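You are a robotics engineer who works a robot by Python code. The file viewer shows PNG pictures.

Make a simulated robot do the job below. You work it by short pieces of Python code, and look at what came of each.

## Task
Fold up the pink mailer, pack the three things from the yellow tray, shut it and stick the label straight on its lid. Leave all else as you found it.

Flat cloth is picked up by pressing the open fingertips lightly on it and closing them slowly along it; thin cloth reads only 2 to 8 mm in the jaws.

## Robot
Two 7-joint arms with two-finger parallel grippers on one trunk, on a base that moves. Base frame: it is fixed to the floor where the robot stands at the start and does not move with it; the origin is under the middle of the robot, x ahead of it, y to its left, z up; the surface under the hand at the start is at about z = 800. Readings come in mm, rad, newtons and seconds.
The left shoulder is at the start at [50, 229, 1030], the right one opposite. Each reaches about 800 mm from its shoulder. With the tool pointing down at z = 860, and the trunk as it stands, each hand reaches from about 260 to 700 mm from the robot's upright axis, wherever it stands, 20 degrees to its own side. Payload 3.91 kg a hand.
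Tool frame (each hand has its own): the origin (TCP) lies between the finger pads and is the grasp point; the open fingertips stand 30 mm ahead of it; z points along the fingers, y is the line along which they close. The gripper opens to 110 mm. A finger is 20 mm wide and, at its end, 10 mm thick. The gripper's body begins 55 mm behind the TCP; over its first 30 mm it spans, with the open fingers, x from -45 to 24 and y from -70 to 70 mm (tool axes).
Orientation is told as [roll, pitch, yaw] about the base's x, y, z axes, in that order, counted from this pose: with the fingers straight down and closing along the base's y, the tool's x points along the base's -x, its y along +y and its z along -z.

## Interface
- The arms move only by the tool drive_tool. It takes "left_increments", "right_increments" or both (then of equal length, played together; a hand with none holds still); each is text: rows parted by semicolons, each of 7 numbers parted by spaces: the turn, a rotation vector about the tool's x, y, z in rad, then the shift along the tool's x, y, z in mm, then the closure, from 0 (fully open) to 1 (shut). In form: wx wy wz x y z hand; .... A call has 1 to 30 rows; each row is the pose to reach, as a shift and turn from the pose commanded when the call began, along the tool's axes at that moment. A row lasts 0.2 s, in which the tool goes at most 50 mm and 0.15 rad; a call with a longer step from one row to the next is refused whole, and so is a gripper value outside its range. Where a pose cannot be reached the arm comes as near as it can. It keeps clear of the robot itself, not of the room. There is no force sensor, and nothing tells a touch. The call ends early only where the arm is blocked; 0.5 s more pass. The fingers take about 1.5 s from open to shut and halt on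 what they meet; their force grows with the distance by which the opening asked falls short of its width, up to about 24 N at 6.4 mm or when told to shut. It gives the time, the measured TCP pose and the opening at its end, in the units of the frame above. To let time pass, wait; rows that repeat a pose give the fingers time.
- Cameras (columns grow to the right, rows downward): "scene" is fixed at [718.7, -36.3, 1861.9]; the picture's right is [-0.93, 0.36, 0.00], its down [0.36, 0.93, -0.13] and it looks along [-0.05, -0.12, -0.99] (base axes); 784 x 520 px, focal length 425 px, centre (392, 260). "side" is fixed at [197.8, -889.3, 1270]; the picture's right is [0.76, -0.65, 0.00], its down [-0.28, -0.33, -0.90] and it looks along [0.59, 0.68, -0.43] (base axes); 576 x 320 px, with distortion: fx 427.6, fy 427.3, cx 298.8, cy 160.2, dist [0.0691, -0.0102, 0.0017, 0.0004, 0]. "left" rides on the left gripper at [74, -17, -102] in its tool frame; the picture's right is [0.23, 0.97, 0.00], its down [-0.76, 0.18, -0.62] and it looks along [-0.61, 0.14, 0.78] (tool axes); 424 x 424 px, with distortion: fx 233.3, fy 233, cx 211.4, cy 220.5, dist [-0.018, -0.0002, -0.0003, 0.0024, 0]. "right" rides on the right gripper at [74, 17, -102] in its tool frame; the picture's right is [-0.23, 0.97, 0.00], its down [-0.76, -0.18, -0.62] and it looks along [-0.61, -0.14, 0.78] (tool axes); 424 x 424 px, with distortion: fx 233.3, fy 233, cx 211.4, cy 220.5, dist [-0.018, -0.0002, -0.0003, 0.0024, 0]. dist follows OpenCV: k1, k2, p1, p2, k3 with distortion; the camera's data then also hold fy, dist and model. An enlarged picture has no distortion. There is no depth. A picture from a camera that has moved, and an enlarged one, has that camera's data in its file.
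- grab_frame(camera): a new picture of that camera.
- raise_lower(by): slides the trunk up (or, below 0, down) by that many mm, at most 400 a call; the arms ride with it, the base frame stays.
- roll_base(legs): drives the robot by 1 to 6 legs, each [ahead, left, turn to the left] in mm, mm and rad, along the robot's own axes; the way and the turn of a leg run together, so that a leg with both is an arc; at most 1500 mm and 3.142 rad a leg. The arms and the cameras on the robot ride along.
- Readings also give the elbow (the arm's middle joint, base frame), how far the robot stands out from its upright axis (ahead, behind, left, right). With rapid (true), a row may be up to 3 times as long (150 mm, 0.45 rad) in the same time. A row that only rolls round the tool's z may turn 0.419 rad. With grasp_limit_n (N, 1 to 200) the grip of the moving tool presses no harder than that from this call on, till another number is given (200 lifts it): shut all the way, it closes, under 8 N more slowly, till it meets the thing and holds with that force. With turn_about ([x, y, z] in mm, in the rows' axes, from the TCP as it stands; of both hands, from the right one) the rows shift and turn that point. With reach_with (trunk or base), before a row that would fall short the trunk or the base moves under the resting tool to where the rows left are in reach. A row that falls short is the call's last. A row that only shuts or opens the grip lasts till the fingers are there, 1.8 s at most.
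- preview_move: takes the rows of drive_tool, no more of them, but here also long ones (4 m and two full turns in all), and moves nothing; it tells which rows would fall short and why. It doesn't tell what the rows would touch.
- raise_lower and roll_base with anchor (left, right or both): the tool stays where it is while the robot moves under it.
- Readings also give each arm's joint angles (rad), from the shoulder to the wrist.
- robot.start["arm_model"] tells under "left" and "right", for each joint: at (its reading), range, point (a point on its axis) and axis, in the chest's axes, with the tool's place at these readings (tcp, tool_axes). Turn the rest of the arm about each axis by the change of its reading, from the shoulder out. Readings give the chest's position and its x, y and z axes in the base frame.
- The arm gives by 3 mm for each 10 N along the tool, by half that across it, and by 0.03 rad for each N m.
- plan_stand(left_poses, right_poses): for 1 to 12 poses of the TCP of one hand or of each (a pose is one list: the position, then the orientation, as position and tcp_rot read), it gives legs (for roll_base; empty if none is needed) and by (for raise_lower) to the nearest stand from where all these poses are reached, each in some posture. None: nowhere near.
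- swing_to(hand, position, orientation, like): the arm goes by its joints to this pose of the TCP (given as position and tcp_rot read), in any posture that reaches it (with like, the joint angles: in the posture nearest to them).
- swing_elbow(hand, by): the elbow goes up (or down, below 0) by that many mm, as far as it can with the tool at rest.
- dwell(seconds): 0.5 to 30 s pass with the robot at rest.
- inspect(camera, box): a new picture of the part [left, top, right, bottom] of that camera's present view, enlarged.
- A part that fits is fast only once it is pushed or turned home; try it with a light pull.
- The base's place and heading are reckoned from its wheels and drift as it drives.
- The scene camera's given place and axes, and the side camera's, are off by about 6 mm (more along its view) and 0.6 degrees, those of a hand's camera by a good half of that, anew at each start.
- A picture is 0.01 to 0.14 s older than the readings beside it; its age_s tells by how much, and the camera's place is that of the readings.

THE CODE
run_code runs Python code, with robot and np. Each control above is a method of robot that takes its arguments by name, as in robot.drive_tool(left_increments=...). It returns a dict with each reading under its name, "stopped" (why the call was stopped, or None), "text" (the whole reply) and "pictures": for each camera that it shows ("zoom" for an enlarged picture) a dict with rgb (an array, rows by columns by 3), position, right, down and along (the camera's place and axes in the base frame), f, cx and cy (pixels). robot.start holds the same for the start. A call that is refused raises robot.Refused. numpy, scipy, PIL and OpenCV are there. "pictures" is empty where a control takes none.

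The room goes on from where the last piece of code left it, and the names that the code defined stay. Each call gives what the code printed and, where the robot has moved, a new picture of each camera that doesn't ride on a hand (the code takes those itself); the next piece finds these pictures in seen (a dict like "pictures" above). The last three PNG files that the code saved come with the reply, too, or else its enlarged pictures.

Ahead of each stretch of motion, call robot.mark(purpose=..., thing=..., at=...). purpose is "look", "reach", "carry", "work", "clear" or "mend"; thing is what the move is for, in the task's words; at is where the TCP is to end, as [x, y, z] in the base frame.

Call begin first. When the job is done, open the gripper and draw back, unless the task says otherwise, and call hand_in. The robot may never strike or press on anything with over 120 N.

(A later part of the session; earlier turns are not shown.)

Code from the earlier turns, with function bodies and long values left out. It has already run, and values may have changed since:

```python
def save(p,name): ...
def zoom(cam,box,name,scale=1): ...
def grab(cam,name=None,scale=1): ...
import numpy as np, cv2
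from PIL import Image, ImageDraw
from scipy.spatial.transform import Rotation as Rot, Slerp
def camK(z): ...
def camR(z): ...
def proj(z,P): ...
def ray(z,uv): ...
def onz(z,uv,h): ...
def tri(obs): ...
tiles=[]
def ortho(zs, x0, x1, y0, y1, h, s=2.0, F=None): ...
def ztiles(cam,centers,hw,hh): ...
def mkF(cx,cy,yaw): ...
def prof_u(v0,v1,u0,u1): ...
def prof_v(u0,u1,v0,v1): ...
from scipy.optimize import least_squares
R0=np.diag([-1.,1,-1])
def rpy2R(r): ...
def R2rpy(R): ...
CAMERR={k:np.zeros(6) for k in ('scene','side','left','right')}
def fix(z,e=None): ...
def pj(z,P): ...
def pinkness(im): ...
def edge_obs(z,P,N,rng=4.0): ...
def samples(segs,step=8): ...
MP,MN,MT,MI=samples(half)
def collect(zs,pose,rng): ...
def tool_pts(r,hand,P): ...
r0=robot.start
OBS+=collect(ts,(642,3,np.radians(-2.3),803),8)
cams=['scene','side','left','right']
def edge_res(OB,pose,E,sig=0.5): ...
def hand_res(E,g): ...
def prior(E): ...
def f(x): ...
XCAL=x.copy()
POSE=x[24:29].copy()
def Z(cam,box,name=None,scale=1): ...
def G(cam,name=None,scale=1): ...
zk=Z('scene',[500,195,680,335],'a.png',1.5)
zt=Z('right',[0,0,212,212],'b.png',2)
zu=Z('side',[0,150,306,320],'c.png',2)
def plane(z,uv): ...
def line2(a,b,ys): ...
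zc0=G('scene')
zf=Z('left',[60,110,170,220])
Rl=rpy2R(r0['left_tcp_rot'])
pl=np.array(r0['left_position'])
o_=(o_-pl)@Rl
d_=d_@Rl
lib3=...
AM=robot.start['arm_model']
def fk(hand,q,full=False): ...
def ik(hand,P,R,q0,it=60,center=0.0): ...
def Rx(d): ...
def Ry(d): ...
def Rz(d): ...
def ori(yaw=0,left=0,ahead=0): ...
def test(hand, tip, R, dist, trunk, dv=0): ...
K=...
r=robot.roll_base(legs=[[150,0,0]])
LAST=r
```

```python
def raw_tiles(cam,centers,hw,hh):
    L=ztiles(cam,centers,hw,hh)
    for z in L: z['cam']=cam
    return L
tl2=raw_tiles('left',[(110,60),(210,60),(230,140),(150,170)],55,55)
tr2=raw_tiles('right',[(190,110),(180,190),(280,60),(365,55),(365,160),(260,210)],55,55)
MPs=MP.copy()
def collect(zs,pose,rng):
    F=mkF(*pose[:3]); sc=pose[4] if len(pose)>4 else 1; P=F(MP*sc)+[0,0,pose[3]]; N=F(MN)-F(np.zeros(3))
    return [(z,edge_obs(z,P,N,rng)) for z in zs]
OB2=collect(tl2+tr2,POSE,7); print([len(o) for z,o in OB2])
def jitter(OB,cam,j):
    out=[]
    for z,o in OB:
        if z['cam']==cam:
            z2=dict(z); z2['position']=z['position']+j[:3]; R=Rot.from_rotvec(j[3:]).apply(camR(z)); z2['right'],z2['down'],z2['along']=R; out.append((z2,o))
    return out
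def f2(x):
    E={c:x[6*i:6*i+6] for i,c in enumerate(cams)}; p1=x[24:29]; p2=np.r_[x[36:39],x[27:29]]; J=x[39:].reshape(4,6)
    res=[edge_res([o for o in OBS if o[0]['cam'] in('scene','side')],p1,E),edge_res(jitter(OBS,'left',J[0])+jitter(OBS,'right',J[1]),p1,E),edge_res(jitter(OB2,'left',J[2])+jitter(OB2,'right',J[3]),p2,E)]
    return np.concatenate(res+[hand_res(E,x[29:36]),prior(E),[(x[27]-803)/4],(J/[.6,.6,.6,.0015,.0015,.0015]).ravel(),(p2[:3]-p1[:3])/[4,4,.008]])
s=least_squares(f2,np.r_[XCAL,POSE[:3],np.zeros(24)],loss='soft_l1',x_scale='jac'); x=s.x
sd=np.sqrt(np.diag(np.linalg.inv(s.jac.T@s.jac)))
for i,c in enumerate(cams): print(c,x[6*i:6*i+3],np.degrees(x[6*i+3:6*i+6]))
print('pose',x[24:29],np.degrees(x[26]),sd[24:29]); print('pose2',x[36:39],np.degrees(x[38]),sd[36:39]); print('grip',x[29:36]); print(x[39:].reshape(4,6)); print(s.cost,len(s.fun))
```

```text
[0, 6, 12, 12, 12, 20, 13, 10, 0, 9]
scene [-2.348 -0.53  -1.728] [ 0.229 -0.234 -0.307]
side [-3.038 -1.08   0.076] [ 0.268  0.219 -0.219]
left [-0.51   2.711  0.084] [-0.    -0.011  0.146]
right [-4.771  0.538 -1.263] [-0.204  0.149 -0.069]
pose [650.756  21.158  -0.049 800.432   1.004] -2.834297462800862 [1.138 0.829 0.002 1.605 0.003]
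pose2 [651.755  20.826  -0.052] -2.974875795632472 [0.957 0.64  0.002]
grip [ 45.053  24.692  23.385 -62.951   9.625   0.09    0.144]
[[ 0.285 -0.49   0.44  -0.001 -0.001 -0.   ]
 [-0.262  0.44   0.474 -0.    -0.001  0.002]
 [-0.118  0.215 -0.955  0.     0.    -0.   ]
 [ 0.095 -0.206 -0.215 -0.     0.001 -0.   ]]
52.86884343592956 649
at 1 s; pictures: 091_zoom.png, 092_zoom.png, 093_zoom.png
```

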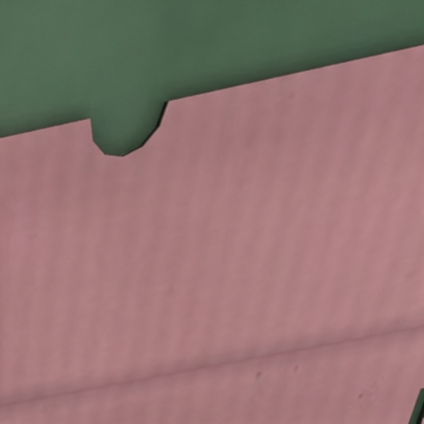

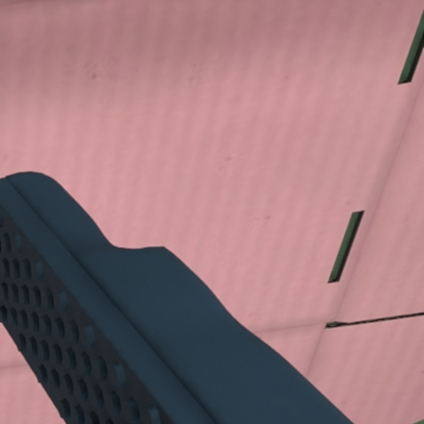

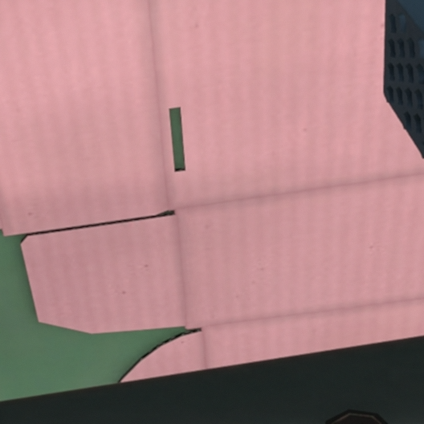

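```python
for i,c in enumerate(cams): CAMERR[c]=x[6*i:6*i+6].copy()
lib4 = r'''
from scipy.spatial import cKDTree
from matplotlib.path import Path as MPath
'''
try: exec(lib4); HAVE_MPL=True
except Exception as e: print(e); from scipy.spatial import cKDTree
lib4 = r'''
from scipy.spatial import cKDTree
TH=2.7
def B2W(p): return np.array(p,float)@Rz(BOX[2]).T+[BOX[0],BOX[1],TZ]
def W2B(p): return (np.array(p,float)-[BOX[0],BOX[1],TZ])@Rz(BOX[2])
def tip(p,R,off=(0,0,30)):
    """TCP pose that puts the tool point off at box point p"""
    Rw=Rz(BOX[2])@R; return B2W(p)-Rw@np.array(off,float),Rw
def tipof(P,R,off=(0,0,30)): return W2B(P+R@np.array(off,float))
def meas(h,r=None):
    r=r or LAST; return np.array(r[h+'_position'],float),rpy2R(r[h+'_tcp_rot'])
# ---- box model (mid-plane hinges), flat coordinates
WING=[(153.5,108.8),(155,119.5),(160.3,130.3),(169.3,141.8),(182,153),(195,162.3),(216,174.3),(269.3,174.3),(293,108.8)]
def mir(P): return [(a,-b) for a,b in P]
EAR=[(79,116.8),(79,184.7),(83.5,188.8),(132.5,188.8),(145.5,163.8),(148.5,116.8)]
def neg(P): return [(-a,b) for a,b in P]
PAN={'floor':(None,None,None,[(-76,-120),(76,-120),(76,120),(-76,120)]),
 'front':('floor',(-76,0),(0,1,0),[(-76,-117),(-150.7,-117),(-150.7,117),(-76,117)]),
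 'back':('floor',(76,0),(0,-1,0),[(76,-117),(150.6,-117),(150.6,117),(76,117)]),
 'lid':('back',(150.6,0),(0,-1,0),[(150.6,-108.8),(299,-108.8),(299,108.8),(150.6,108.8)]),
 'tuck':('lid',(299,0),(0,-1,0),[(299,-104.3),(347,-104.3),(361,-98),(367.6,-83),(367.6,83),(361,98),(347,104.3),(299,104.3)])}
for s,n in ((1,'L'),(-1,'R')):
    f=(lambda P:P) if s>0 else mir
    PAN['wing'+n]=('lid',(0,108.8*s),(s,0,0),f(WING))
    PAN['eb'+n]=('back',(0,116.8*s),(s,0,0),f(EAR)); PAN['ef'+n]=('front',(0,116.8*s),(s,0,0),f(neg(EAR)))
    PAN['out'+n]=('floor',(0,120*s),(s,0,0),f([(-77.5,120),(77.5,120),(77.5,194.8),(-77.5,194.8)]))
    PAN['top'+n]=('out'+n,(0,194.8*s),(s,0,0),f([(-73.3,194.8),(73.3,194.8),(73.3,201.3),(-73.3,201.3)]))
    PAN['in'+n]=('top'+n,(0,201.3*s),(s,0,0),f([(-73,201.3),(73,201.3),(70.3,274.3),(-70.3,274.3)]))
def ptf(name,A):
    par,h,ax,_=PAN[name]
    if par is None: return np.eye(3),np.array([0,0,TH/2])
    R,t=ptf(par,A); Ri=Rot.from_rotvec(np.array(ax)*np.radians(A.get(name,0))).as_matrix(); p=np.array([h[0],h[1],0.])
    return R@Ri,t+R@(p-Ri@p)
def ppt(name,A,p):
    R,t=ptf(name,A); p=np.array(p,float)
    if p.shape[-1]==2: p=np.concatenate([p,np.zeros(p.shape[:-1]+(1,))],-1)
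    return p@R.T+t
def pdist(name,A,Q):
    R,t=ptf(name,A); q=(Q-t)@R; V=np.array(PAN[name][3],float); E=np.roll(V,-1,0)-V
    d=q[:,None,:2]-V[None]; s=np.clip((d*E).sum(2)/(E*E).sum(1),0,1); de=np.linalg.norm(d-s[...,None]*E,axis=2).min(1)
    cr=E[None,:,0]*d[...,1]-E[None,:,1]*d[...,0]; ins=(cr>=0).all(1)|(cr<=0).all(1)
    return np.hypot(np.where(ins,0,de),q[:,2])-TH/2
def overlay(z,A,name=None,scale=1,names=None,extra=None,col=(255,255,0)):
    im=Image.fromarray(z['rgb']); im=im.resize((int(im.width*scale),int(im.height*scale)),Image.LANCZOS); d=ImageDraw.Draw(im)
    def poly(P,c):
        P=np.concatenate([np.linspace(a,b,8) for a,b in zip(P[:-1],P[1:])]); ok=((P-z['position'])@z['along'])>25
        if 'dist' in z: ok&=((P-z['position'])@z['along'])>0.55*np.linalg.norm(P-z['position'],axis=1)
        uv=pj(z,P)*scale
        for i in range(len(P)-1):
            if ok[i] and ok[i+1]: d.line([tuple(uv[i]),tuple(uv[i+1])],fill=c)
    for n in (PAN if names is None else names):
        P=B2W(ppt(n,A,PAN[n][3])); poly(np.vstack([P,P[:1]]),col)
    for P in extra or []: poly(np.array(P,float),(0,255,255))
    if name: im.save(name)
    return im
# ---- hand model: points with radii
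def _box(x0,x1,y0,y1,z0,z1,st=7):
    g=[np.linspace(a,b,max(2,int(abs(b-a)/st)+2)) for a,b in ((x0,x1),(y0,y1),(z0,z1))]
    P=np.array(np.meshgrid(*g,indexing='ij')).reshape(3,-1).T
    return P[(P[:,0]==x0)|(P[:,0]==x1)|(P[:,1]==y0)|(P[:,1]==y1)|(P[:,2]==z0)|(P[:,2]==z1)]
def _cyl(r,z0,z1): 
    a=np.linspace(0,6.283,30); return np.array([[r*np.cos(t),r*np.sin(t),z] for t in a for z in np.linspace(z0,z1,6)])
_BODY=np.vstack([_box(-24,24,-62,62,-112,-55),_box(-45,-24,-22,22,-105,-62),_cyl(44,-150,-112)])
def hand_parts(h,w):
    s=-1 if h=='left' else 1; F=[]
    for g in (1,-1):
        F+=[_box(-10,10,g*w/2,g*(w/2+10),3,30,3),_box(-10,10,g*w/2,g*(w/2+15),-55,3,3)]
    car=np.vstack([_box(-14,14,g*w/2,g*(w/2+18),-70,-42) for g in (1,-1)])
    cam=np.vstack([np.linspace([80,s*18,-110],[35,s*8,-128],6)])
    return {'fing':(np.vstack(F),0),'body':(np.vstack([_BODY,car]),0),'cam':(cam,np.array([20,12,10,10,10,10])),'wrist':(np.array([[0,0,-190.]]),58)}
def hand_cloud(h,P,R,w,pts=None):
    o={k:(P+p@R.T,np.broadcast_to(r,len(p)).astype(float)) for k,(p,r) in hand_parts(h,w).items()}
    if pts is not None: o['arm']=(np.vstack([np.linspace(pts[5],pts[3],10),np.linspace(pts[3],pts[1],8)]),np.full(18,48.))
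    return o
def chest(): return np.array(LAST['chest position'],float),np.array(LAST['chest axes'],float).T
def check(paths,As=None,every=1,thr=12,skip=()):
    """paths: hand -> list of (P,R,g). Prints the least clearances and the reach."""
    n=max(len(p) for p in paths.values()); c,Rc=chest(); q={h:np.array(LAST[h+'_joint angles']) for h in ('left','right')}; worst={}; reach={}
    for i in range(n):
        cl={}
        for h in ('left','right'):
            P,R,g=paths[h][min(i,len(paths[h])-1)] if h in paths else (*CMD[h],GRIP[h])
            q[h],e,a,pts=ik(h,(P-c)@Rc,Rc.T@R,q[h],14,0.15); lo,hi=np.array(AM[h]['range']).T; m=np.minimum(q[h]-lo,hi-q[h])
            if h in paths:
                if e>2 or a>.02: reach.setdefault(h+' short',[]).append((i,round(e),round(a,2)))
                if m.min()<reach.get(h,(9,))[0]: reach[h]=(round(m.min(),2),'j%d'%(m.argmin()+1),i)
            if i%every==0 or i==n-1: cl[h]=hand_cloud(h,P,R,110*(1-g),pts@Rc.T+c)
        if not cl: continue
        A=ANG if As is None else As[min(i,len(As)-1)]
        def note(k,d):
            if d<worst.get(k,(1e9,))[0]: worst[k]=(round(float(d),1),i)
        for h in cl:
            for k,(p,r) in cl[h].items():
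                Q=W2B(p); on=p[:,0]>418+.105*p[:,1]-r
                if on.any(): note((h,k,'table'),(Q[on,2]-r[on]).min())
                for nm in PAN: note((h,k,nm),(pdist(nm,A,Q)-r).min())
                for nm,T in OBST.items(): note((h,k,nm),(T.query(p)[0]-r).min())
        for k,(p,r) in cl['left'].items():
            T=cKDTree(p)
            for k2,(p2,r2) in cl['right'].items():
                d,j=T.query(p2); note(('L'+k,'R'+k2),(d-r2-r[j]).min())
    print('reach',reach); print('close:',{' '.join(k):v for k,v in worst.items() if v[0]<thr and not any(s in ' '.join(k) for s in skip)})
def spline(way,step=30,astep=0.11,start=None,minrows=1,ease=True):
    """smooth path through poses (P,R,g), the first being the present one"""
    from scipy.interpolate import PchipInterpolator as PC
    Ps=np.array([w[0] for w in way]); Rs=Rot.from_matrix(np.array([w[1] for w in way])); gs=np.array([w[2] for w in way],float)
    d=np.maximum(np.maximum(np.linalg.norm(np.diff(Ps,axis=0),axis=1)/step,(Rs[1:]*Rs[:-1].inv()).magnitude()/astep),np.abs(np.diff(gs))/0.16)+1e-3
    T=np.r_[0,np.cumsum(d)]; n=max(minrows,int(np.ceil(T[-1]*(1.12 if ease else 1))))
    while True:
        s=np.arange(0,n+1)/n
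        if ease: s=0.7*s+0.3*(3*s**2-2*s**3)
        t=np.clip(s*T[-1],0,T[-1]); P=PC(T,Ps)(t); R=Slerp(T,Rs)(t); g=np.interp(t,T,gs)
        if np.linalg.norm(np.diff(P,axis=0),axis=1).max()<48 and (R[1:]*R[:-1].inv()).magnitude().max()<0.145: break
        n+=1
    return [(P[i],R[i].as_matrix(),g[i]) for i in range(1,n+1)]
def here(h): return (CMD[h][0].copy(),CMD[h][1].copy(),GRIP[h])
def go(h,*way,**k): return spline([here(h)]+list(way),**k)
def rows(h,path):
    P0,R0_=CMD[h]
    return '; '.join(' '.join('%.5f'%v for v in np.r_[Rot.from_matrix(R0_.T@R).as_rotvec(),(P-P0)@R0_,min(1,max(0,g))]) for P,R,g in path)
def pad(paths):
    n=max(len(p) for p in paths.values()); return {h:p+[p[-1]]*(n-len(p)) for h,p in paths.items()},n
def preview(paths):
    paths,n=pad(paths); idx=np.unique(np.linspace(0,n-1,min(n,30)).round().astype(int))
    print(robot.preview_move(**{h+'_increments':rows(h,[p[i] for i in idx]) for h,p in paths.items()})['text'])
def status():
    for h in ('left','right'):
        P,R=meas(h); print(h,'tip',tipof(P,R).round(1),'meas-cmd',((P-CMD[h][0])@Rz(BOX[2])).round(1),Rot.from_matrix(R@CMD[h][1].T).as_rotvec().round(3),'w',LAST[h+'_gripper_width'],'q',np.round(LAST[h+'_joint angles'],2).tolist())
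def run(paths,quiet=False,**kw):
    global LAST
    paths,n=pad(paths); k=int(np.ceil(n/30)); cuts=np.linspace(0,n,k+1).round().astype(int)
    for a,b in zip(cuts[:-1],cuts[1:]):
        r=robot.drive_tool(**{h+'_increments':rows(h,p[a:b]) for h,p in paths.items()},**kw); LAST=r
        for h,p in paths.items(): CMD[h]=(p[b-1][0].copy(),p[b-1][1].copy()); GRIP[h]=p[b-1][2]
        extra=[l for l in r['text'].split('\n') if l.split(':')[0] not in robot.start]
        if extra: print('NOTE',extra)
        if r['stopped']:
            print('STOPPED',r['stopped']); status(); raise RuntimeError('stopped')
    if not quiet: print('t',r['clock'],'chest',r['chest position']); status()
    return r
def mark(purpose,thing,path): robot.mark(purpose=purpose,thing=thing,at=[round(float(v),1) for v in path[-1][0]])
'''
open('lib4.py','w').write(lib4); exec(lib4)
BOX=[651.4,20.9,-2.92]; TZ=798.0; ANG={}
CMD={h:meas(h) for h in ('left','right')}; GRIP={'left':0.,'right':0.}
CMD['left']=(CMD['left'][0],R0.copy()); CMD['right']=(CMD['right'][0],R0.copy())
# obstacles: card and dispenser
zc=G('scene'); zs=G('side')
cardA=onz(zc,[(349,234)],798)[0]; cardT=tri([(zc,(259,228)),(zs,(364,66))]); cardT2=tri([(zc,(211,36)),(zs,(576,119))]); cardB=onz(zs,[(479,307)],798)[0]
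print(cardA,cardT,cardT2,cardB)
zd=Z('scene',[360,440,480,520]); zd2=Z('side',[150,75,240,125])
for n,a,b in (('lab near-right',(577,256),(273,307)),('lab near-left',(634,489),(171,229)),('lab far-right',(251,339),(711,231)),('disp top near right',(466,217),(432,314)),('disp top far right',(164,295),(846,246))):
    print(n,tri([(zd,a),(zd2,np.array(b)/2)]))
```

```text
No module named 'matplotlib'
[ 753.733 -270.821  798.   ] (array([ 902.228, -284.01 , 1061.098]), [2.0444842221989337, 2.0444842221989985]) (array([ 869.445, -700.358, 1062.165]), [0.07177205077811001, 0.07177205077839419]) [ 721.452 -689.644  798.   ]
lab near-right (array([733.856, 339.805, 871.776]), [0.12168499196506612, 0.1216849919648858])
lab near-left (array([742.904, 415.049, 872.457]), [0.23390319482352587, 0.23390319482384228])
lab far-right (array([846.227, 325.497, 872.817]), [0.2855719156254752, 0.2855719156254836])
disp top near right (array([764.118, 315.933, 869.67 ]), [0.4329482991388216, 0.43294829913897276])
disp top far right (array([870.194, 302.6  , 869.593]), [0.775848813326854, 0.7758488133263951])
at 1 s; pictures: 096_zoom.png, 097_zoom.png
```

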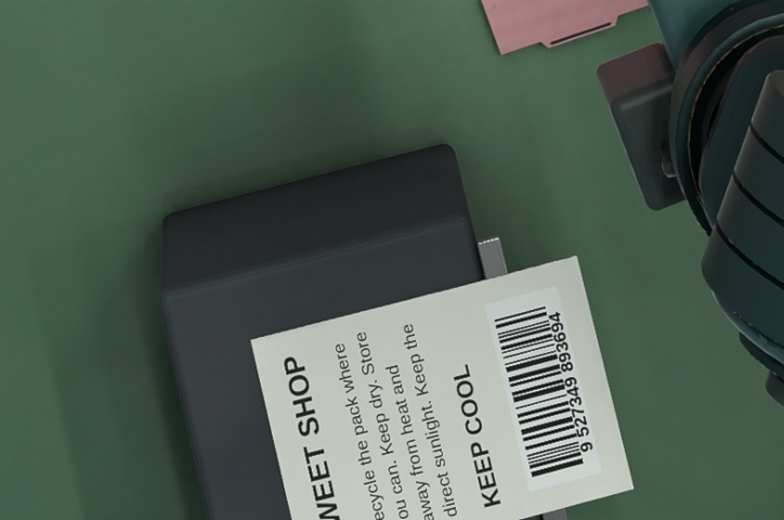

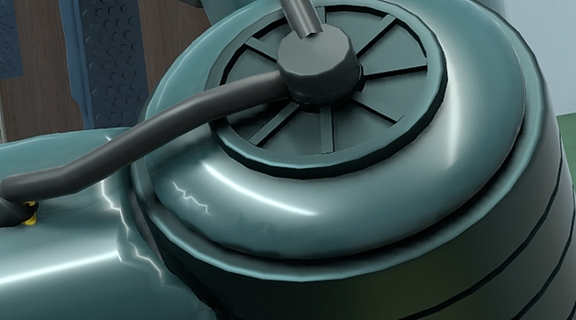

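```python
def quad(a,b,c,n=30): 
    a,b,c=map(np.array,(a,b,c)); s=np.linspace(0,1,n); return (a+s[:,None,None]*(b-a)+s[None,:,None]*(c-a)).reshape(-1,3)
card=np.vstack([quad([753,-270,798],[721,-690,798],[902,-284,1061],60),quad([753,-270,798],[930,-284,798],[721,-690,798],30)])
disp=_box(0,112,0,118,0,73,6)@Rz(-7).T+[762,314,798]
lab=quad([733.9,339.8,872.3],[742.9,415,872.3],[846.2,325.5,872.3],20)
trayP=quad([675,-385,830],[480,-305,830],[583,-612,830],30)
OBST={'card':cKDTree(card),'disp':cKDTree(np.vstack([disp,lab])),'tray':cKDTree(trayP)}
RH=ori(0,40,0); HOFF=(0,9,29.5)
holdL=lambda w,u=20,v=12:(*tip((u,v,w),RH,HOFF),1.0)
pL=go('left',(*tip((15,110,70),ori(0,25,0),HOFF),0.7),holdL(TH+8),step=35)
RF=ori(0,0,0); FOFF=(-10,0,30)
pR=go('right',(*tip((-160,-55,60),RF,FOFF),0.8),(*tip((-156,-32,9),RF,FOFF),1.0),step=35)
print(len(pL),len(pR)); check({'left':pL,'right':pR}); preview({'left':pL,'right':pR})
arc=[(*tip((-76-74*np.cos(a),-32,1.3+74*np.sin(a)),RF,FOFF),1.0) for a in np.radians(np.linspace(0,115,12))]
check({'left':[holdL(TH)],'right':arc},[{'front':a} for a in np.linspace(0,115,12)],thr=25)
```

```text
9 8
reach {'left': (np.float64(0.14), 'j6', 0), 'right': (np.float64(0.16), 'j6', 0)}
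close: {'left fing table': (9.7, 8), 'left fing floor': (7.0, 8), 'right fing table': (9.0, 8), 'right fing front': (8.0, 8)}
every row is in reach
reach {'left': (np.float64(0.68), 'j6', 0), 'right': (np.float64(0.43), 'j6', 0)}
close: {'left fing table': (1.7, 11), 'left fing floor': (-1.0, 11), 'right fing table': (1.3, 0), 'right fing front': (-1.3, 11)}
at 1 s; pictures: scene, side
```

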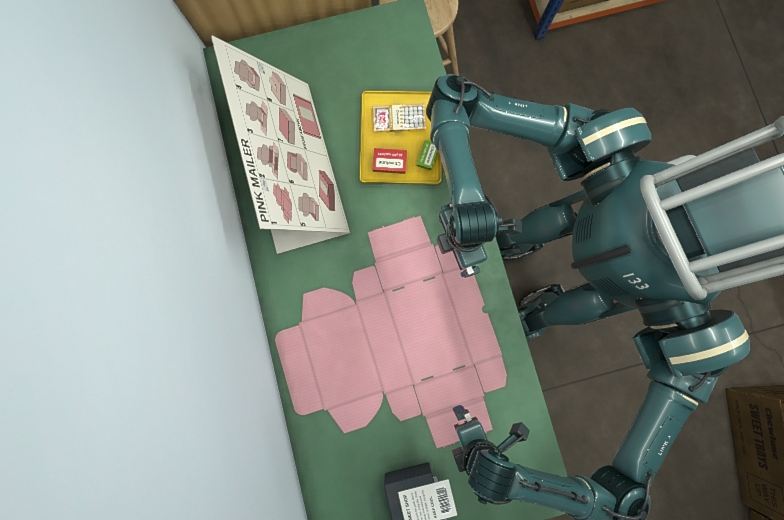

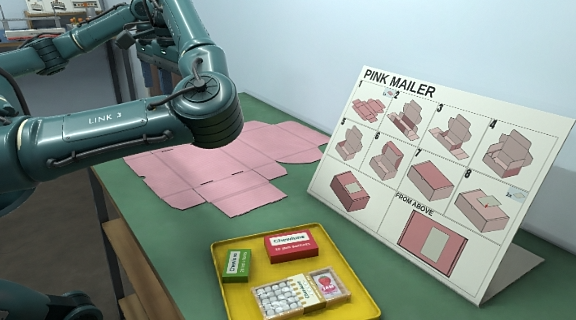

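```python
mark('reach','pink mailer',pR)
run({'left':pL,'right':pR})
zr=Z('right',[110,80,320,290]); overlay(zr,{},'a.png',2)
zl=Z('left',[110,80,320,290]); overlay(zl,{},'b.png',2)
zs=Z('side',[100,120,280,220]); overlay(zs,{},'c.png',2)
```

```text
NOTE ["left joints allow a turn about the tool's z of: [3.665, -2.269]", "right joints allow a turn about the tool's z of: [4.363, -1.571]"]
t 3.5 chest [152.9, 0.8, 1031.0]
left tip [18.  5. 20.] meas-cmd [-1.8  0.2  3.9] [-0.001  0.005 -0.006] w 0.0 q [1.17, 0.52, -1.09, 1.46, 1.69, -1.3, 0.74]
right tip [-169.5  -32.4   10.4] meas-cmd [-3.5 -0.4  1.4] [-0.001  0.002 -0.001] w 0.3 q [1.62, 0.3, -1.62, 2.02, -1.55, 1.52, -1.38]
at 3 s; pictures: scene, side, a.png, b.png, c.png
```

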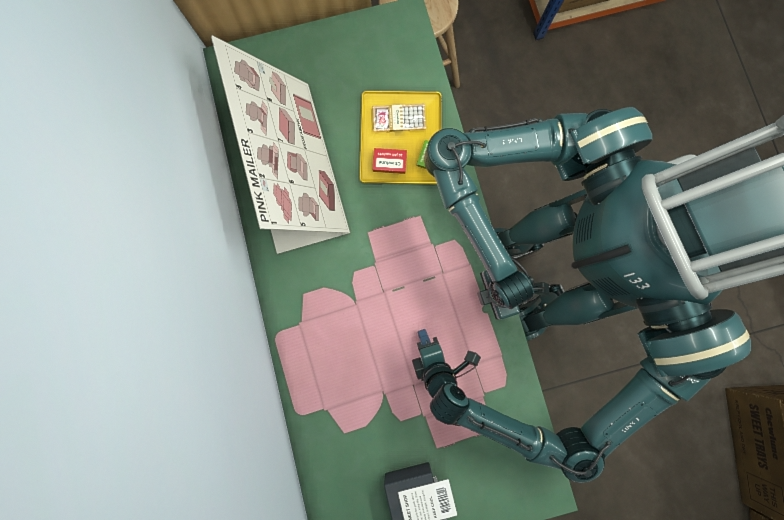

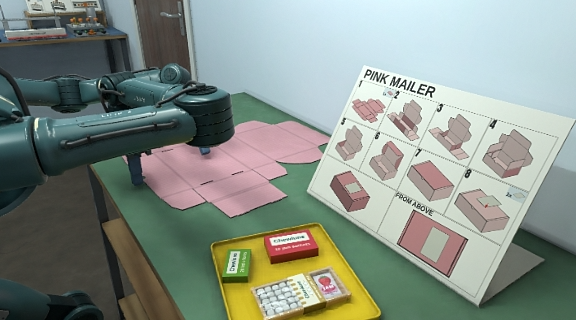

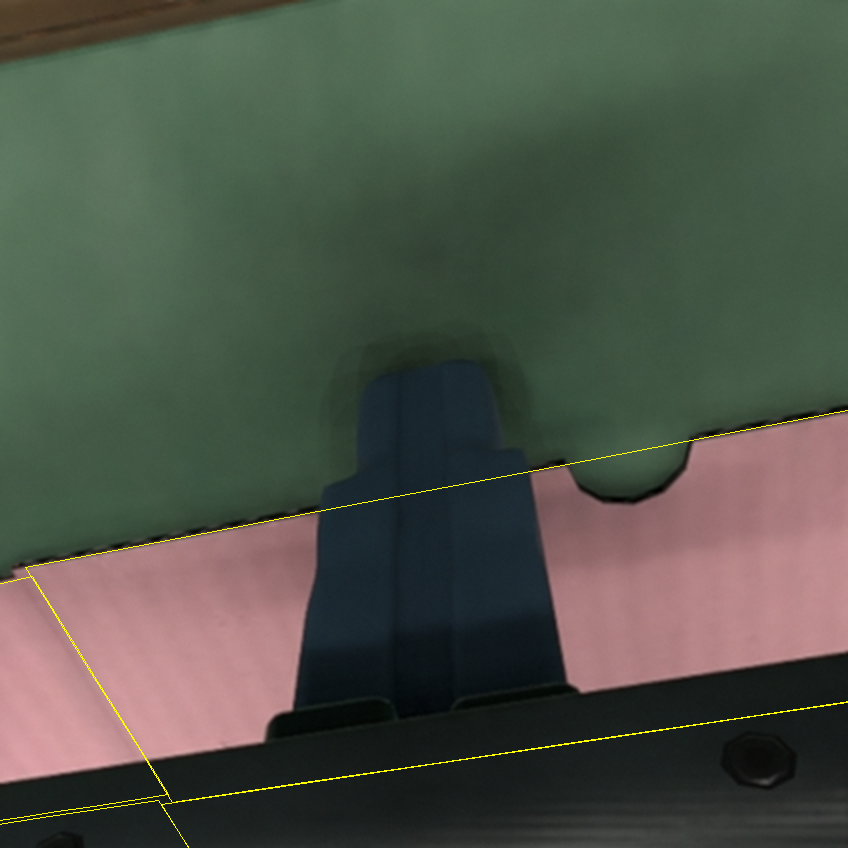

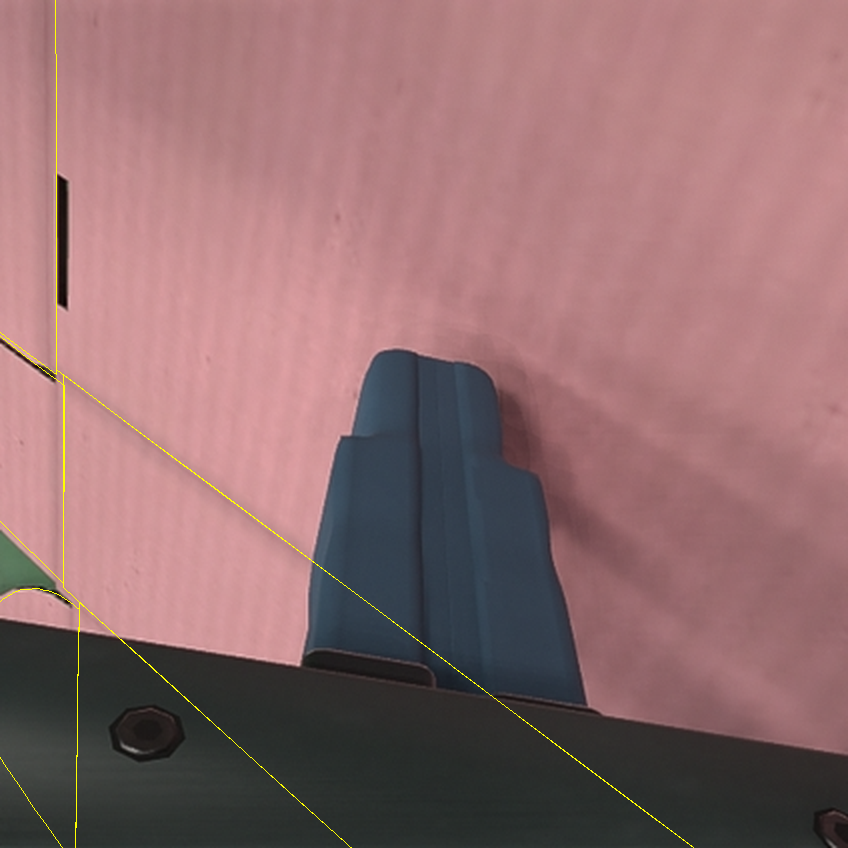

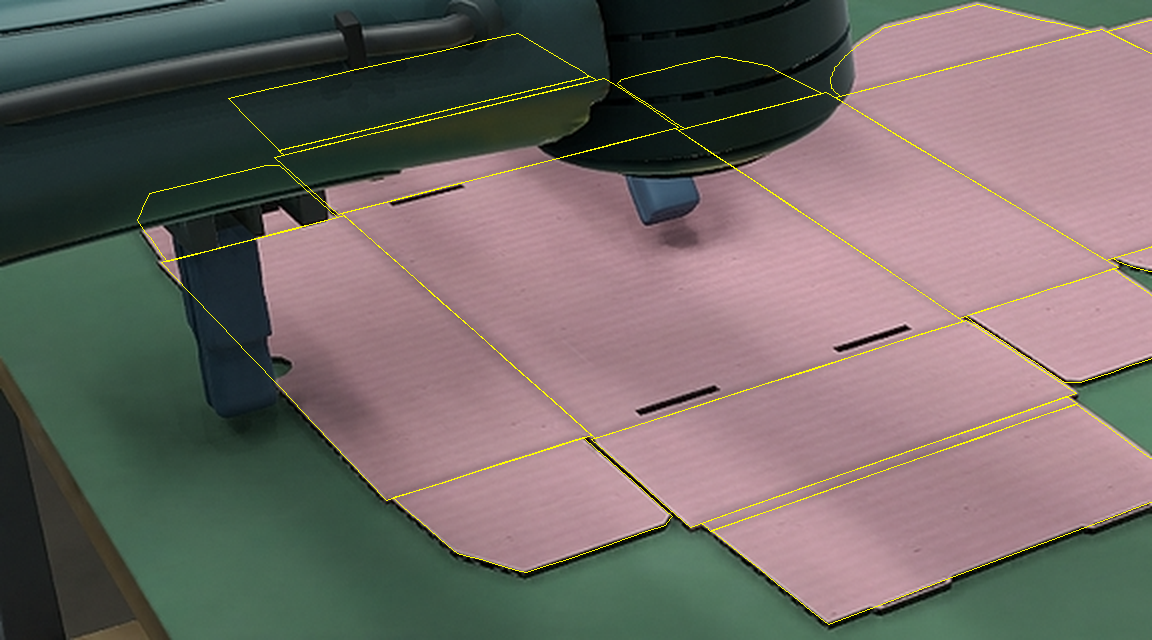

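```python
def shiftcmd(h,d): CMD[h]=(CMD[h][0]+Rz(BOX[2])@np.array(d,float),CMD[h][1])
shiftcmd('left',(-1.9,0.1,3.1)); shiftcmd('right',(-2.9,-0.3,1.2))
pL=go('left',holdL(TH-4.0),step=6)
pR=go('right',(*tip((-153.5,-32,-0.5),RF,FOFF),1.0),step=5)
mark('work','pink mailer',pR)
run({'left':pL,'right':pR})
print('left contact point',tipof(*meas('left'),HOFF).round(1),'right',tipof(*meas('right'),FOFF).round(1))
zr=Z('right',[150,120,280,250]); overlay(zr,{},'a.png',2)
zs=Z('side',[110,150,206,203]); overlay(zs,{},'b.png',2,names=[])
```

```text
NOTE ["left joints allow a turn about the tool's z of: [3.665, -2.269]", "right joints allow a turn about the tool's z of: [4.363, -1.571]"]
t 4.4 chest [150.0, 0.9, 1031.2]
left tip [19.1  4.2  8.6] meas-cmd [-0.8 -0.4  4.3] [-0.01   0.003 -0.003] w 0.0 q [1.14, 0.52, -1.09, 1.44, 1.69, -1.28, 0.72]
right tip [-165.8  -30.5    1.7] meas-cmd [-2.3  1.5  2.2] [ 0.001 -0.     0.002] w 0.3 q [1.6, 0.3, -1.64, 2.0, -1.57, 1.51, -1.39]
left contact point [19.1 11.4  3.1] right [-155.8  -30.4    1.7]
at 4 s; pictures: scene, side, a.png, b.png
```

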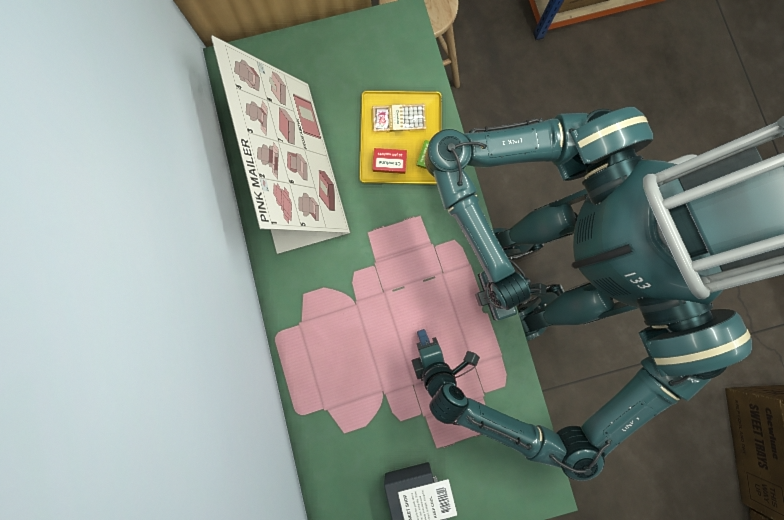

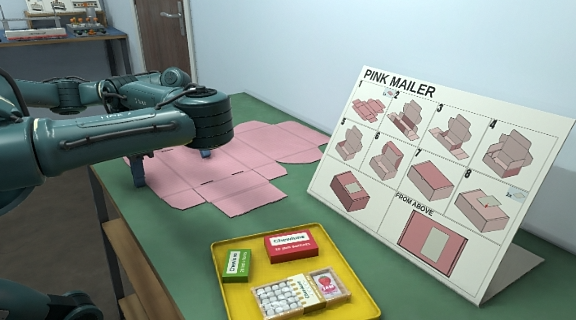

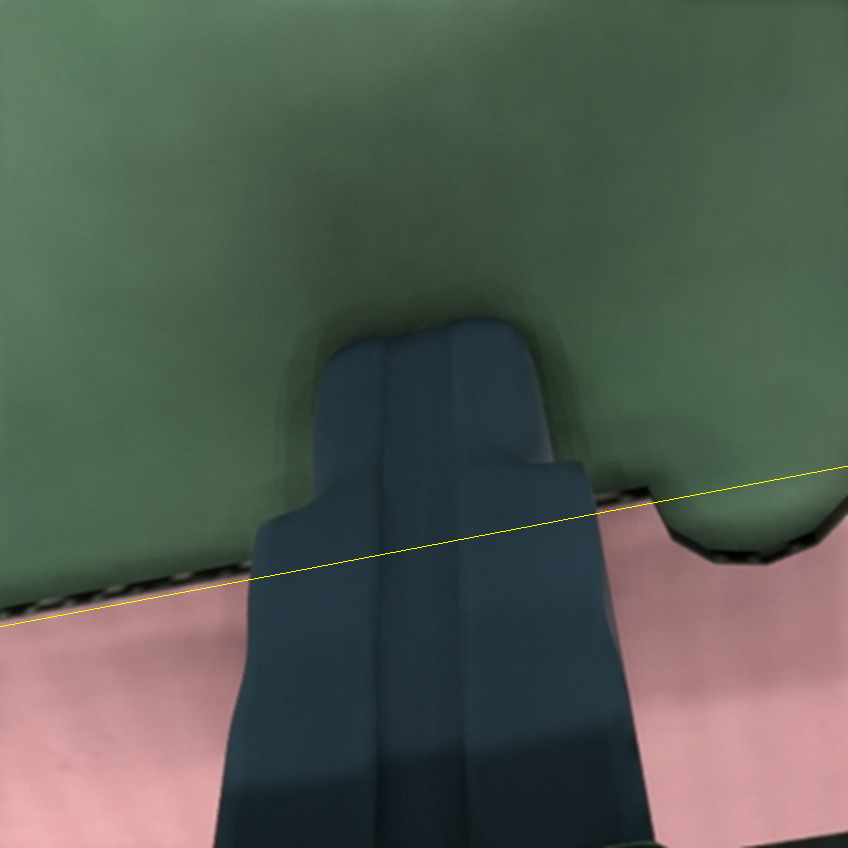

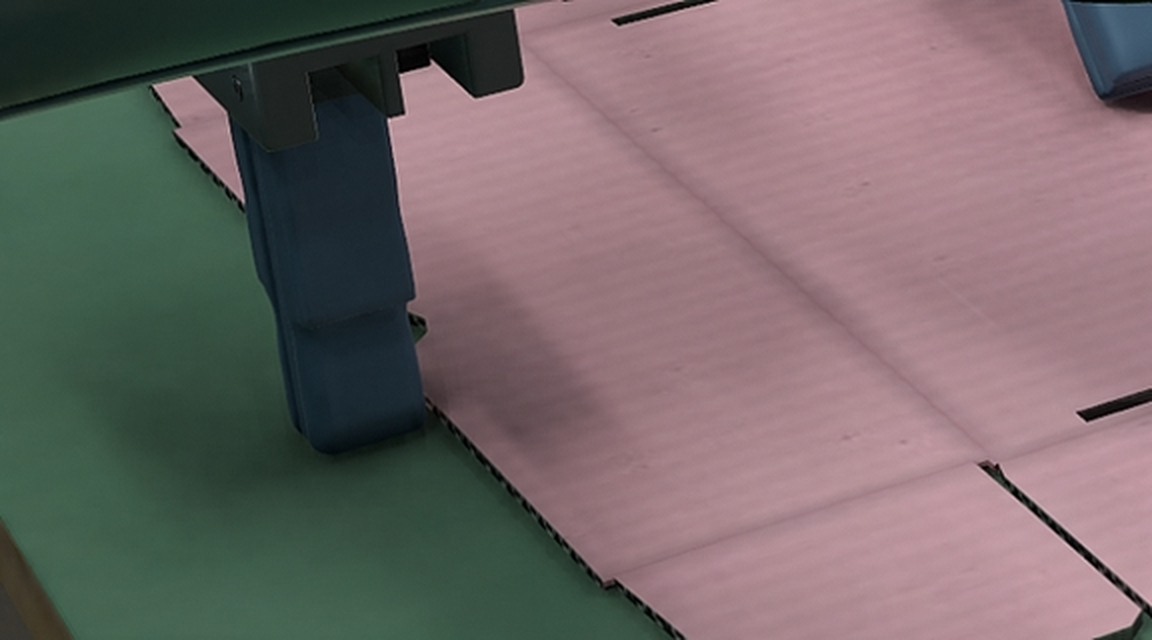

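```python
import os
def quiet_tiles(cam,centers,hw=55,hh=55): return raw_tiles(cam,centers,hw,hh)
def fitblank(zs,sel=None,rng=5,fitz=True,sc=1.004):
    p0=np.array([BOX[0],BOX[1],np.radians(BOX[2]),TZ+TH,sc])
    OB=collect(zs,p0,rng)
    if sel is not None: OB=[(z,[o for o in ob if sel(MI[o[0]],MP[o[0]])]) for z,ob in OB]
    s=least_squares(lambda x:np.r_[edge_res(OB,np.r_[x,sc],CAMERR),(x-p0[:4])/[20,20,.1,10 if fitz else .01]],p0[:4],loss='soft_l1',x_scale='jac')
    sd=np.sqrt(np.diag(np.linalg.inv(s.jac.T@s.jac)))
    print('n',[len(o) for z,o in OB],'pose',s.x[:2].round(1),np.degrees(s.x[2]).round(2),'top',s.x[3].round(1),'sd',sd.round(3),'rms',np.std(s.fun).round(2)); return s.x
zs_=quiet_tiles('right',[(56,230),(120,220),(300,190),(368,180)]); fitblank(zs_)
zs_=quiet_tiles('left',[(56,56),(56,150),(100,220),(160,56),(260,56),(368,56),(368,160)]); fitblank(zs_)
G('right','a.png',2); G('left','b.png',2)
```

```text
n [7, 9, 5, 7] pose [651.3  18.8] -3.1 top 799.4 sd [3.164 6.871 0.002 5.208] rms 0.18
n [0, 12, 4, 0, 0, 0, 0] pose [649.7  18.3] -2.65 top 801.1 sd [2.849 2.343 0.007 1.259] rms 0.22
at 4 s; pictures: a.png, b.png
```

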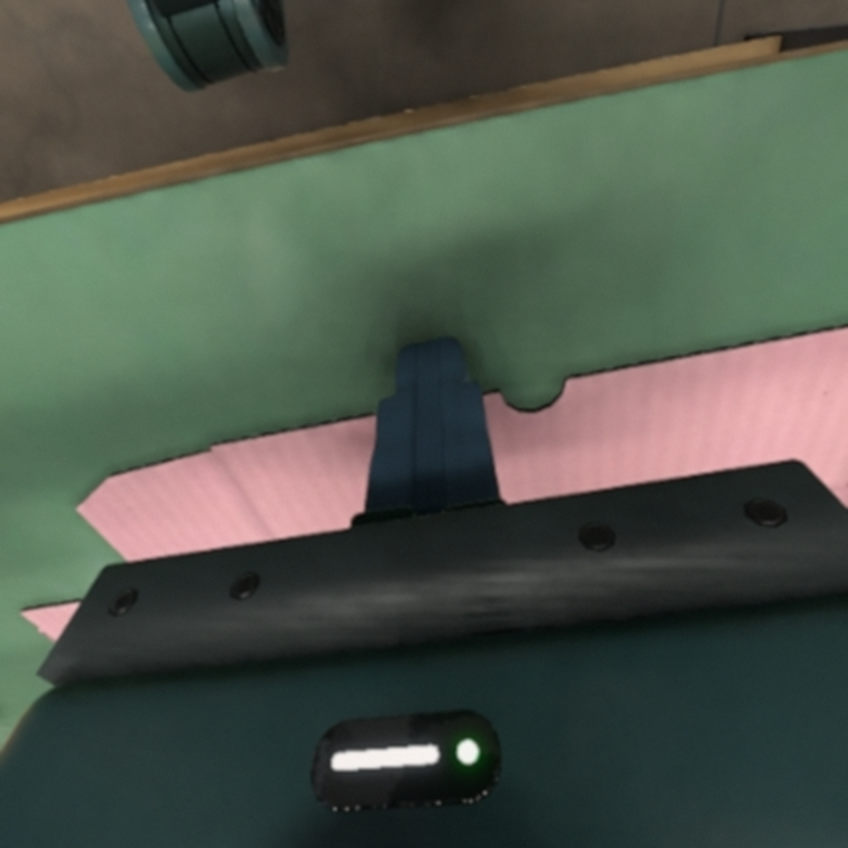

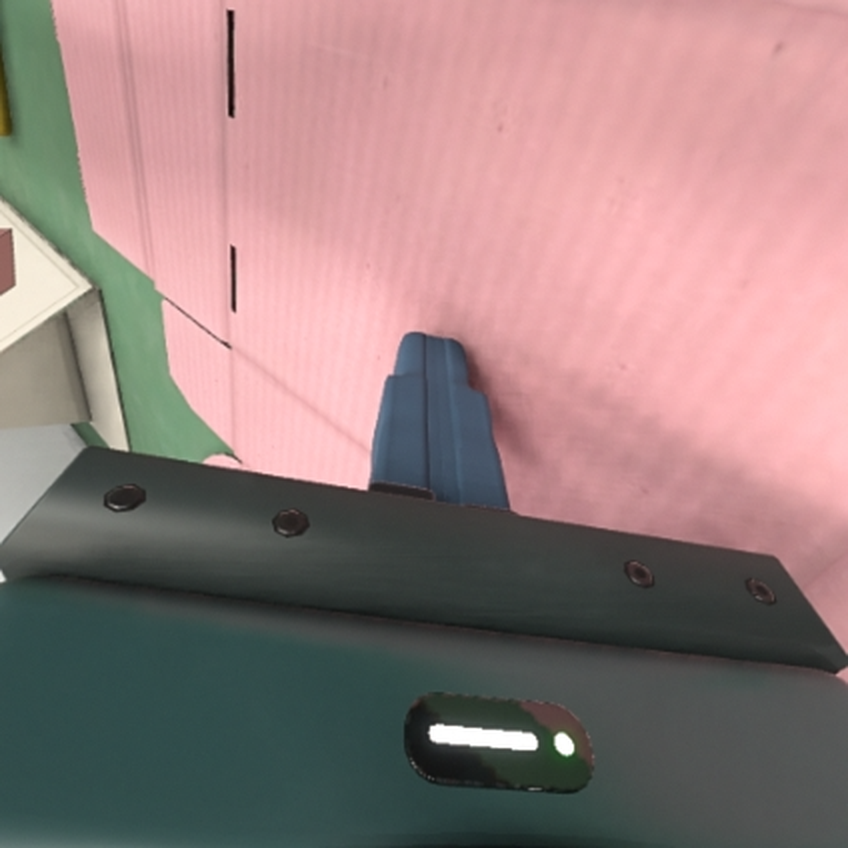

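```python
def FB(P): return np.c_[B2W(np.c_[P[:,:2],np.zeros(len(P))])[:,:2],P[:,2]]
zr_=[fix(z) for z in quiet_tiles('right',[(36,275),(60,245),(110,225),(265,195)],35,35)]
pts=[(-70.3,-274.3),(-132.5,-188.8),(-145.5,-163.8),(-150.7,-117),(-150.7,-10.5),(-150.7,10.5)]
def patches(zs,pts,h,S=12,hw=10):
    ims=[]
    for u,v in pts:
        o=ortho(zs,u-hw,u+hw,v-hw,v+hw,h,S,FB).copy(); o[hw*S,:]=(255,255,0); o[:,hw*S]=(255,255,0); ims.append(o)
    return np.hstack(ims)
sc_=[fix(z) for z in tiles]
Image.fromarray(np.vstack([patches(zr_,pts,TZ+TH,9),patches(sc_,pts,TZ+TH,9)])).save('a.png')
```

```text
at 4 s; pictures: a.png
```

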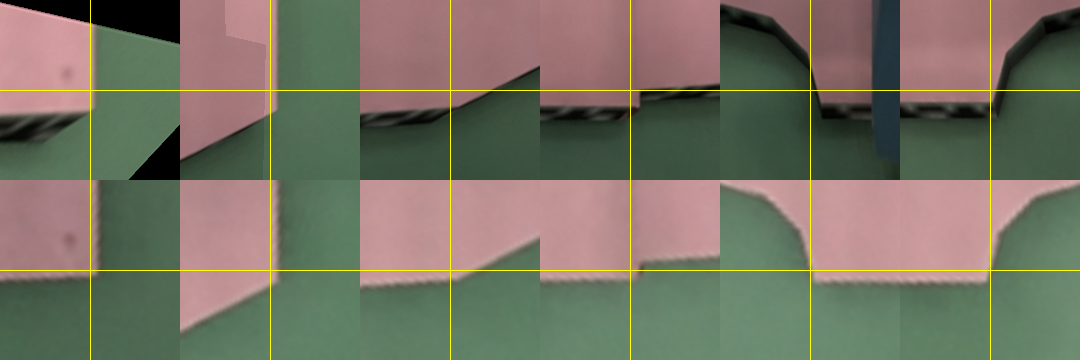

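```python
TH=2.3; TZ=798.0
exec(lib4.replace('TH=2.7','TH=2.3').replace("if l.split(':')[0] not in robot.start]","if l.split(':')[0] not in robot.start and 'joints allow' not in l]"))
def rel(h,d,g=None): return (CMD[h][0]+Rz(BOX[2])@np.array(d,float),CMD[h][1].copy(),GRIP[h] if g is None else g)
zr_old=zr_
pR=[rel('right',(1.5,0,-2.2)),rel('right',(3.2,0,-3.0)),rel('right',(5.2,0,-3.0)),rel('right',(6.6,0,-3.0))]
mark('work','pink mailer',pR)
run({'right':pR})
def campose_same(zs,old):
    out=[]
    for z,o in zip(zs,old):
        z=dict(z)
        for k in ('position','right','down','along'): z[k]=o[k]
        out.append(z)
    return out
zr_=[fix(z) for z in quiet_tiles('right',[(36,275),(60,245),(110,225),(265,195)],35,35)]
print('right',tipof(*meas('right'),FOFF).round(1))
Image.fromarray(np.vstack([patches(zr_,pts,TZ+TH,9),patches([Z('scene',[440,220,520,274]),Z('scene',[400,200,480,254]),Z('scene',[455,280,535,334])],pts,TZ+TH,9)])).save('a.png')
zs=Z('side',[110,150,206,203],'b.png',2)
```

```text
t 5.3 chest [152.1, 1.2, 1029.1]
left tip [19.2  4.2  8.7] meas-cmd [-0.8 -0.4  4.4] [-0.01  -0.001 -0.005] w 0.0 q [1.14, 0.52, -1.09, 1.44, 1.69, -1.28, 0.72]
right tip [-162.1  -31.6    1.7] meas-cmd [-5.   0.4  5.2] [0.001 0.007 0.003] w 0.3 q [1.6, 0.3, -1.64, 1.98, -1.56, 1.51, -1.41]
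right [-152.1  -31.5    1.6]
at 5 s; pictures: scene, side, a.png, b.png
```

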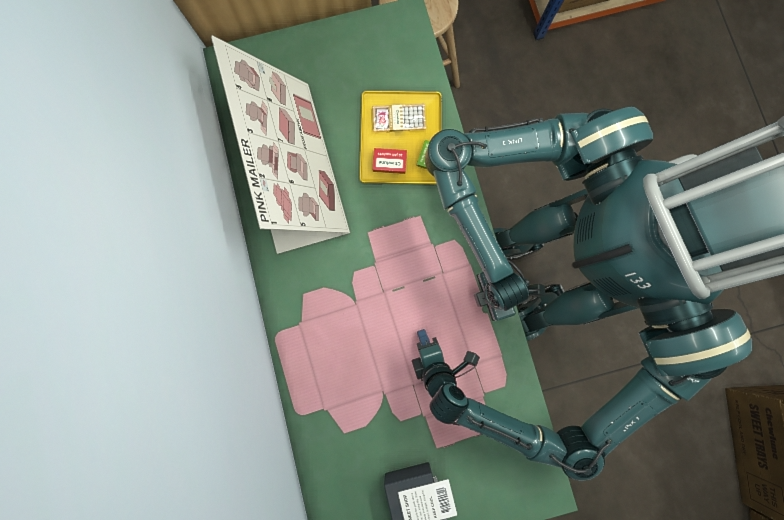

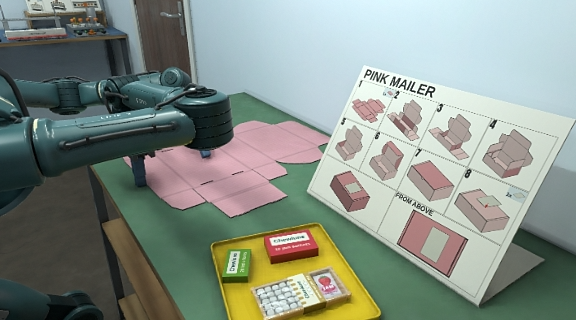

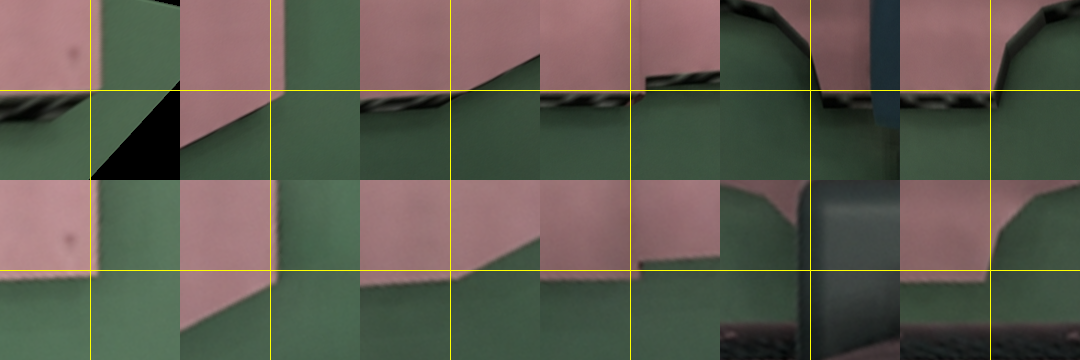

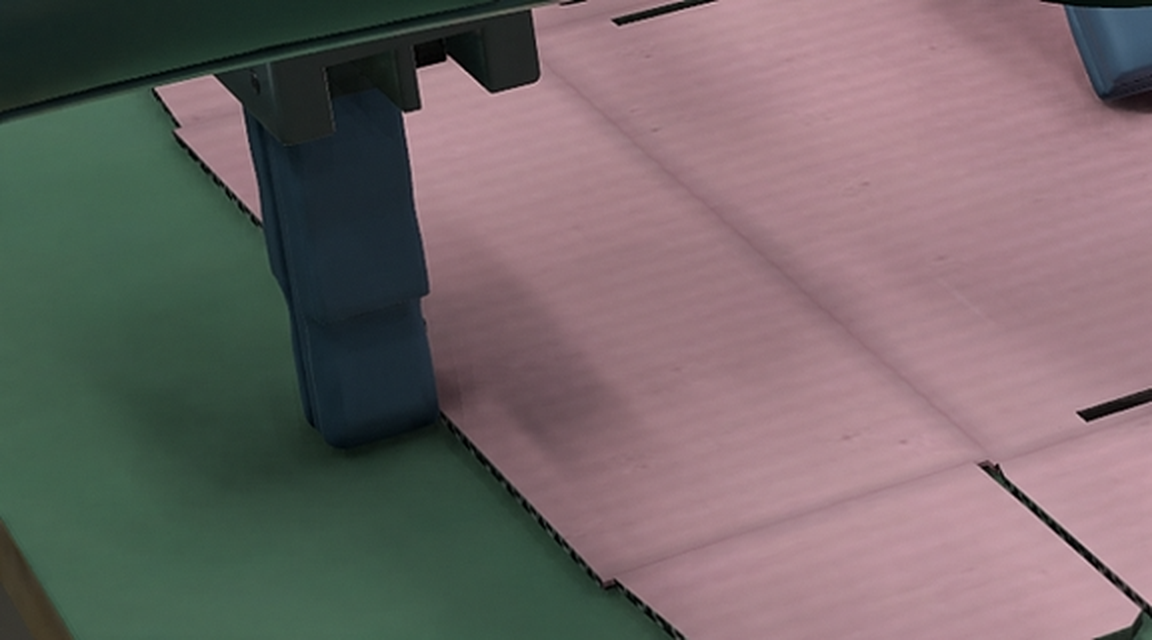

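```python
TZ=799.7
def farc(a,r=72.5,v=-32):
    a=np.radians(a); return (*tip((-76.5-r*np.cos(a)-1.0*np.sin(a),v,1.15+r*np.sin(a)-1.15*np.cos(a)),RF,FOFF),1.0)
print(tipof(*CMD['right'],FOFF))
pR=[farc(a) for a in (-1,1.5,5,10,16,23,30)]
mark('work','pink mailer',pR)
run({'right':pR})
print('right',tipof(*meas('right'),FOFF).round(1))
zs=Z('side',[100,130,240,208]); overlay(zs,{'front':30},'a.png',2,names=['floor','front','efR'])
G('right','b.png',2)
```

```text
[-146.9  -32.    -5.2]
t 7.2 chest [152.5, -0.2, 1030.2]
left tip [20.8  4.4  8.2] meas-cmd [ 0.8 -0.2  5.6] [-0.01  -0.002 -0.003] w 0.0 q [1.16, 0.52, -1.11, 1.44, 1.7, -1.27, 0.72]
right tip [-148.2  -30.7   37.3] meas-cmd [1.6 1.4 0.9] [-0.002 -0.001  0.001] w 0.3 q [1.68, 0.3, -1.59, 1.95, -1.47, 1.55, -1.45]
right [-138.2  -30.6   37.3]
at 7 s; pictures: scene, side, a.png, b.png
```

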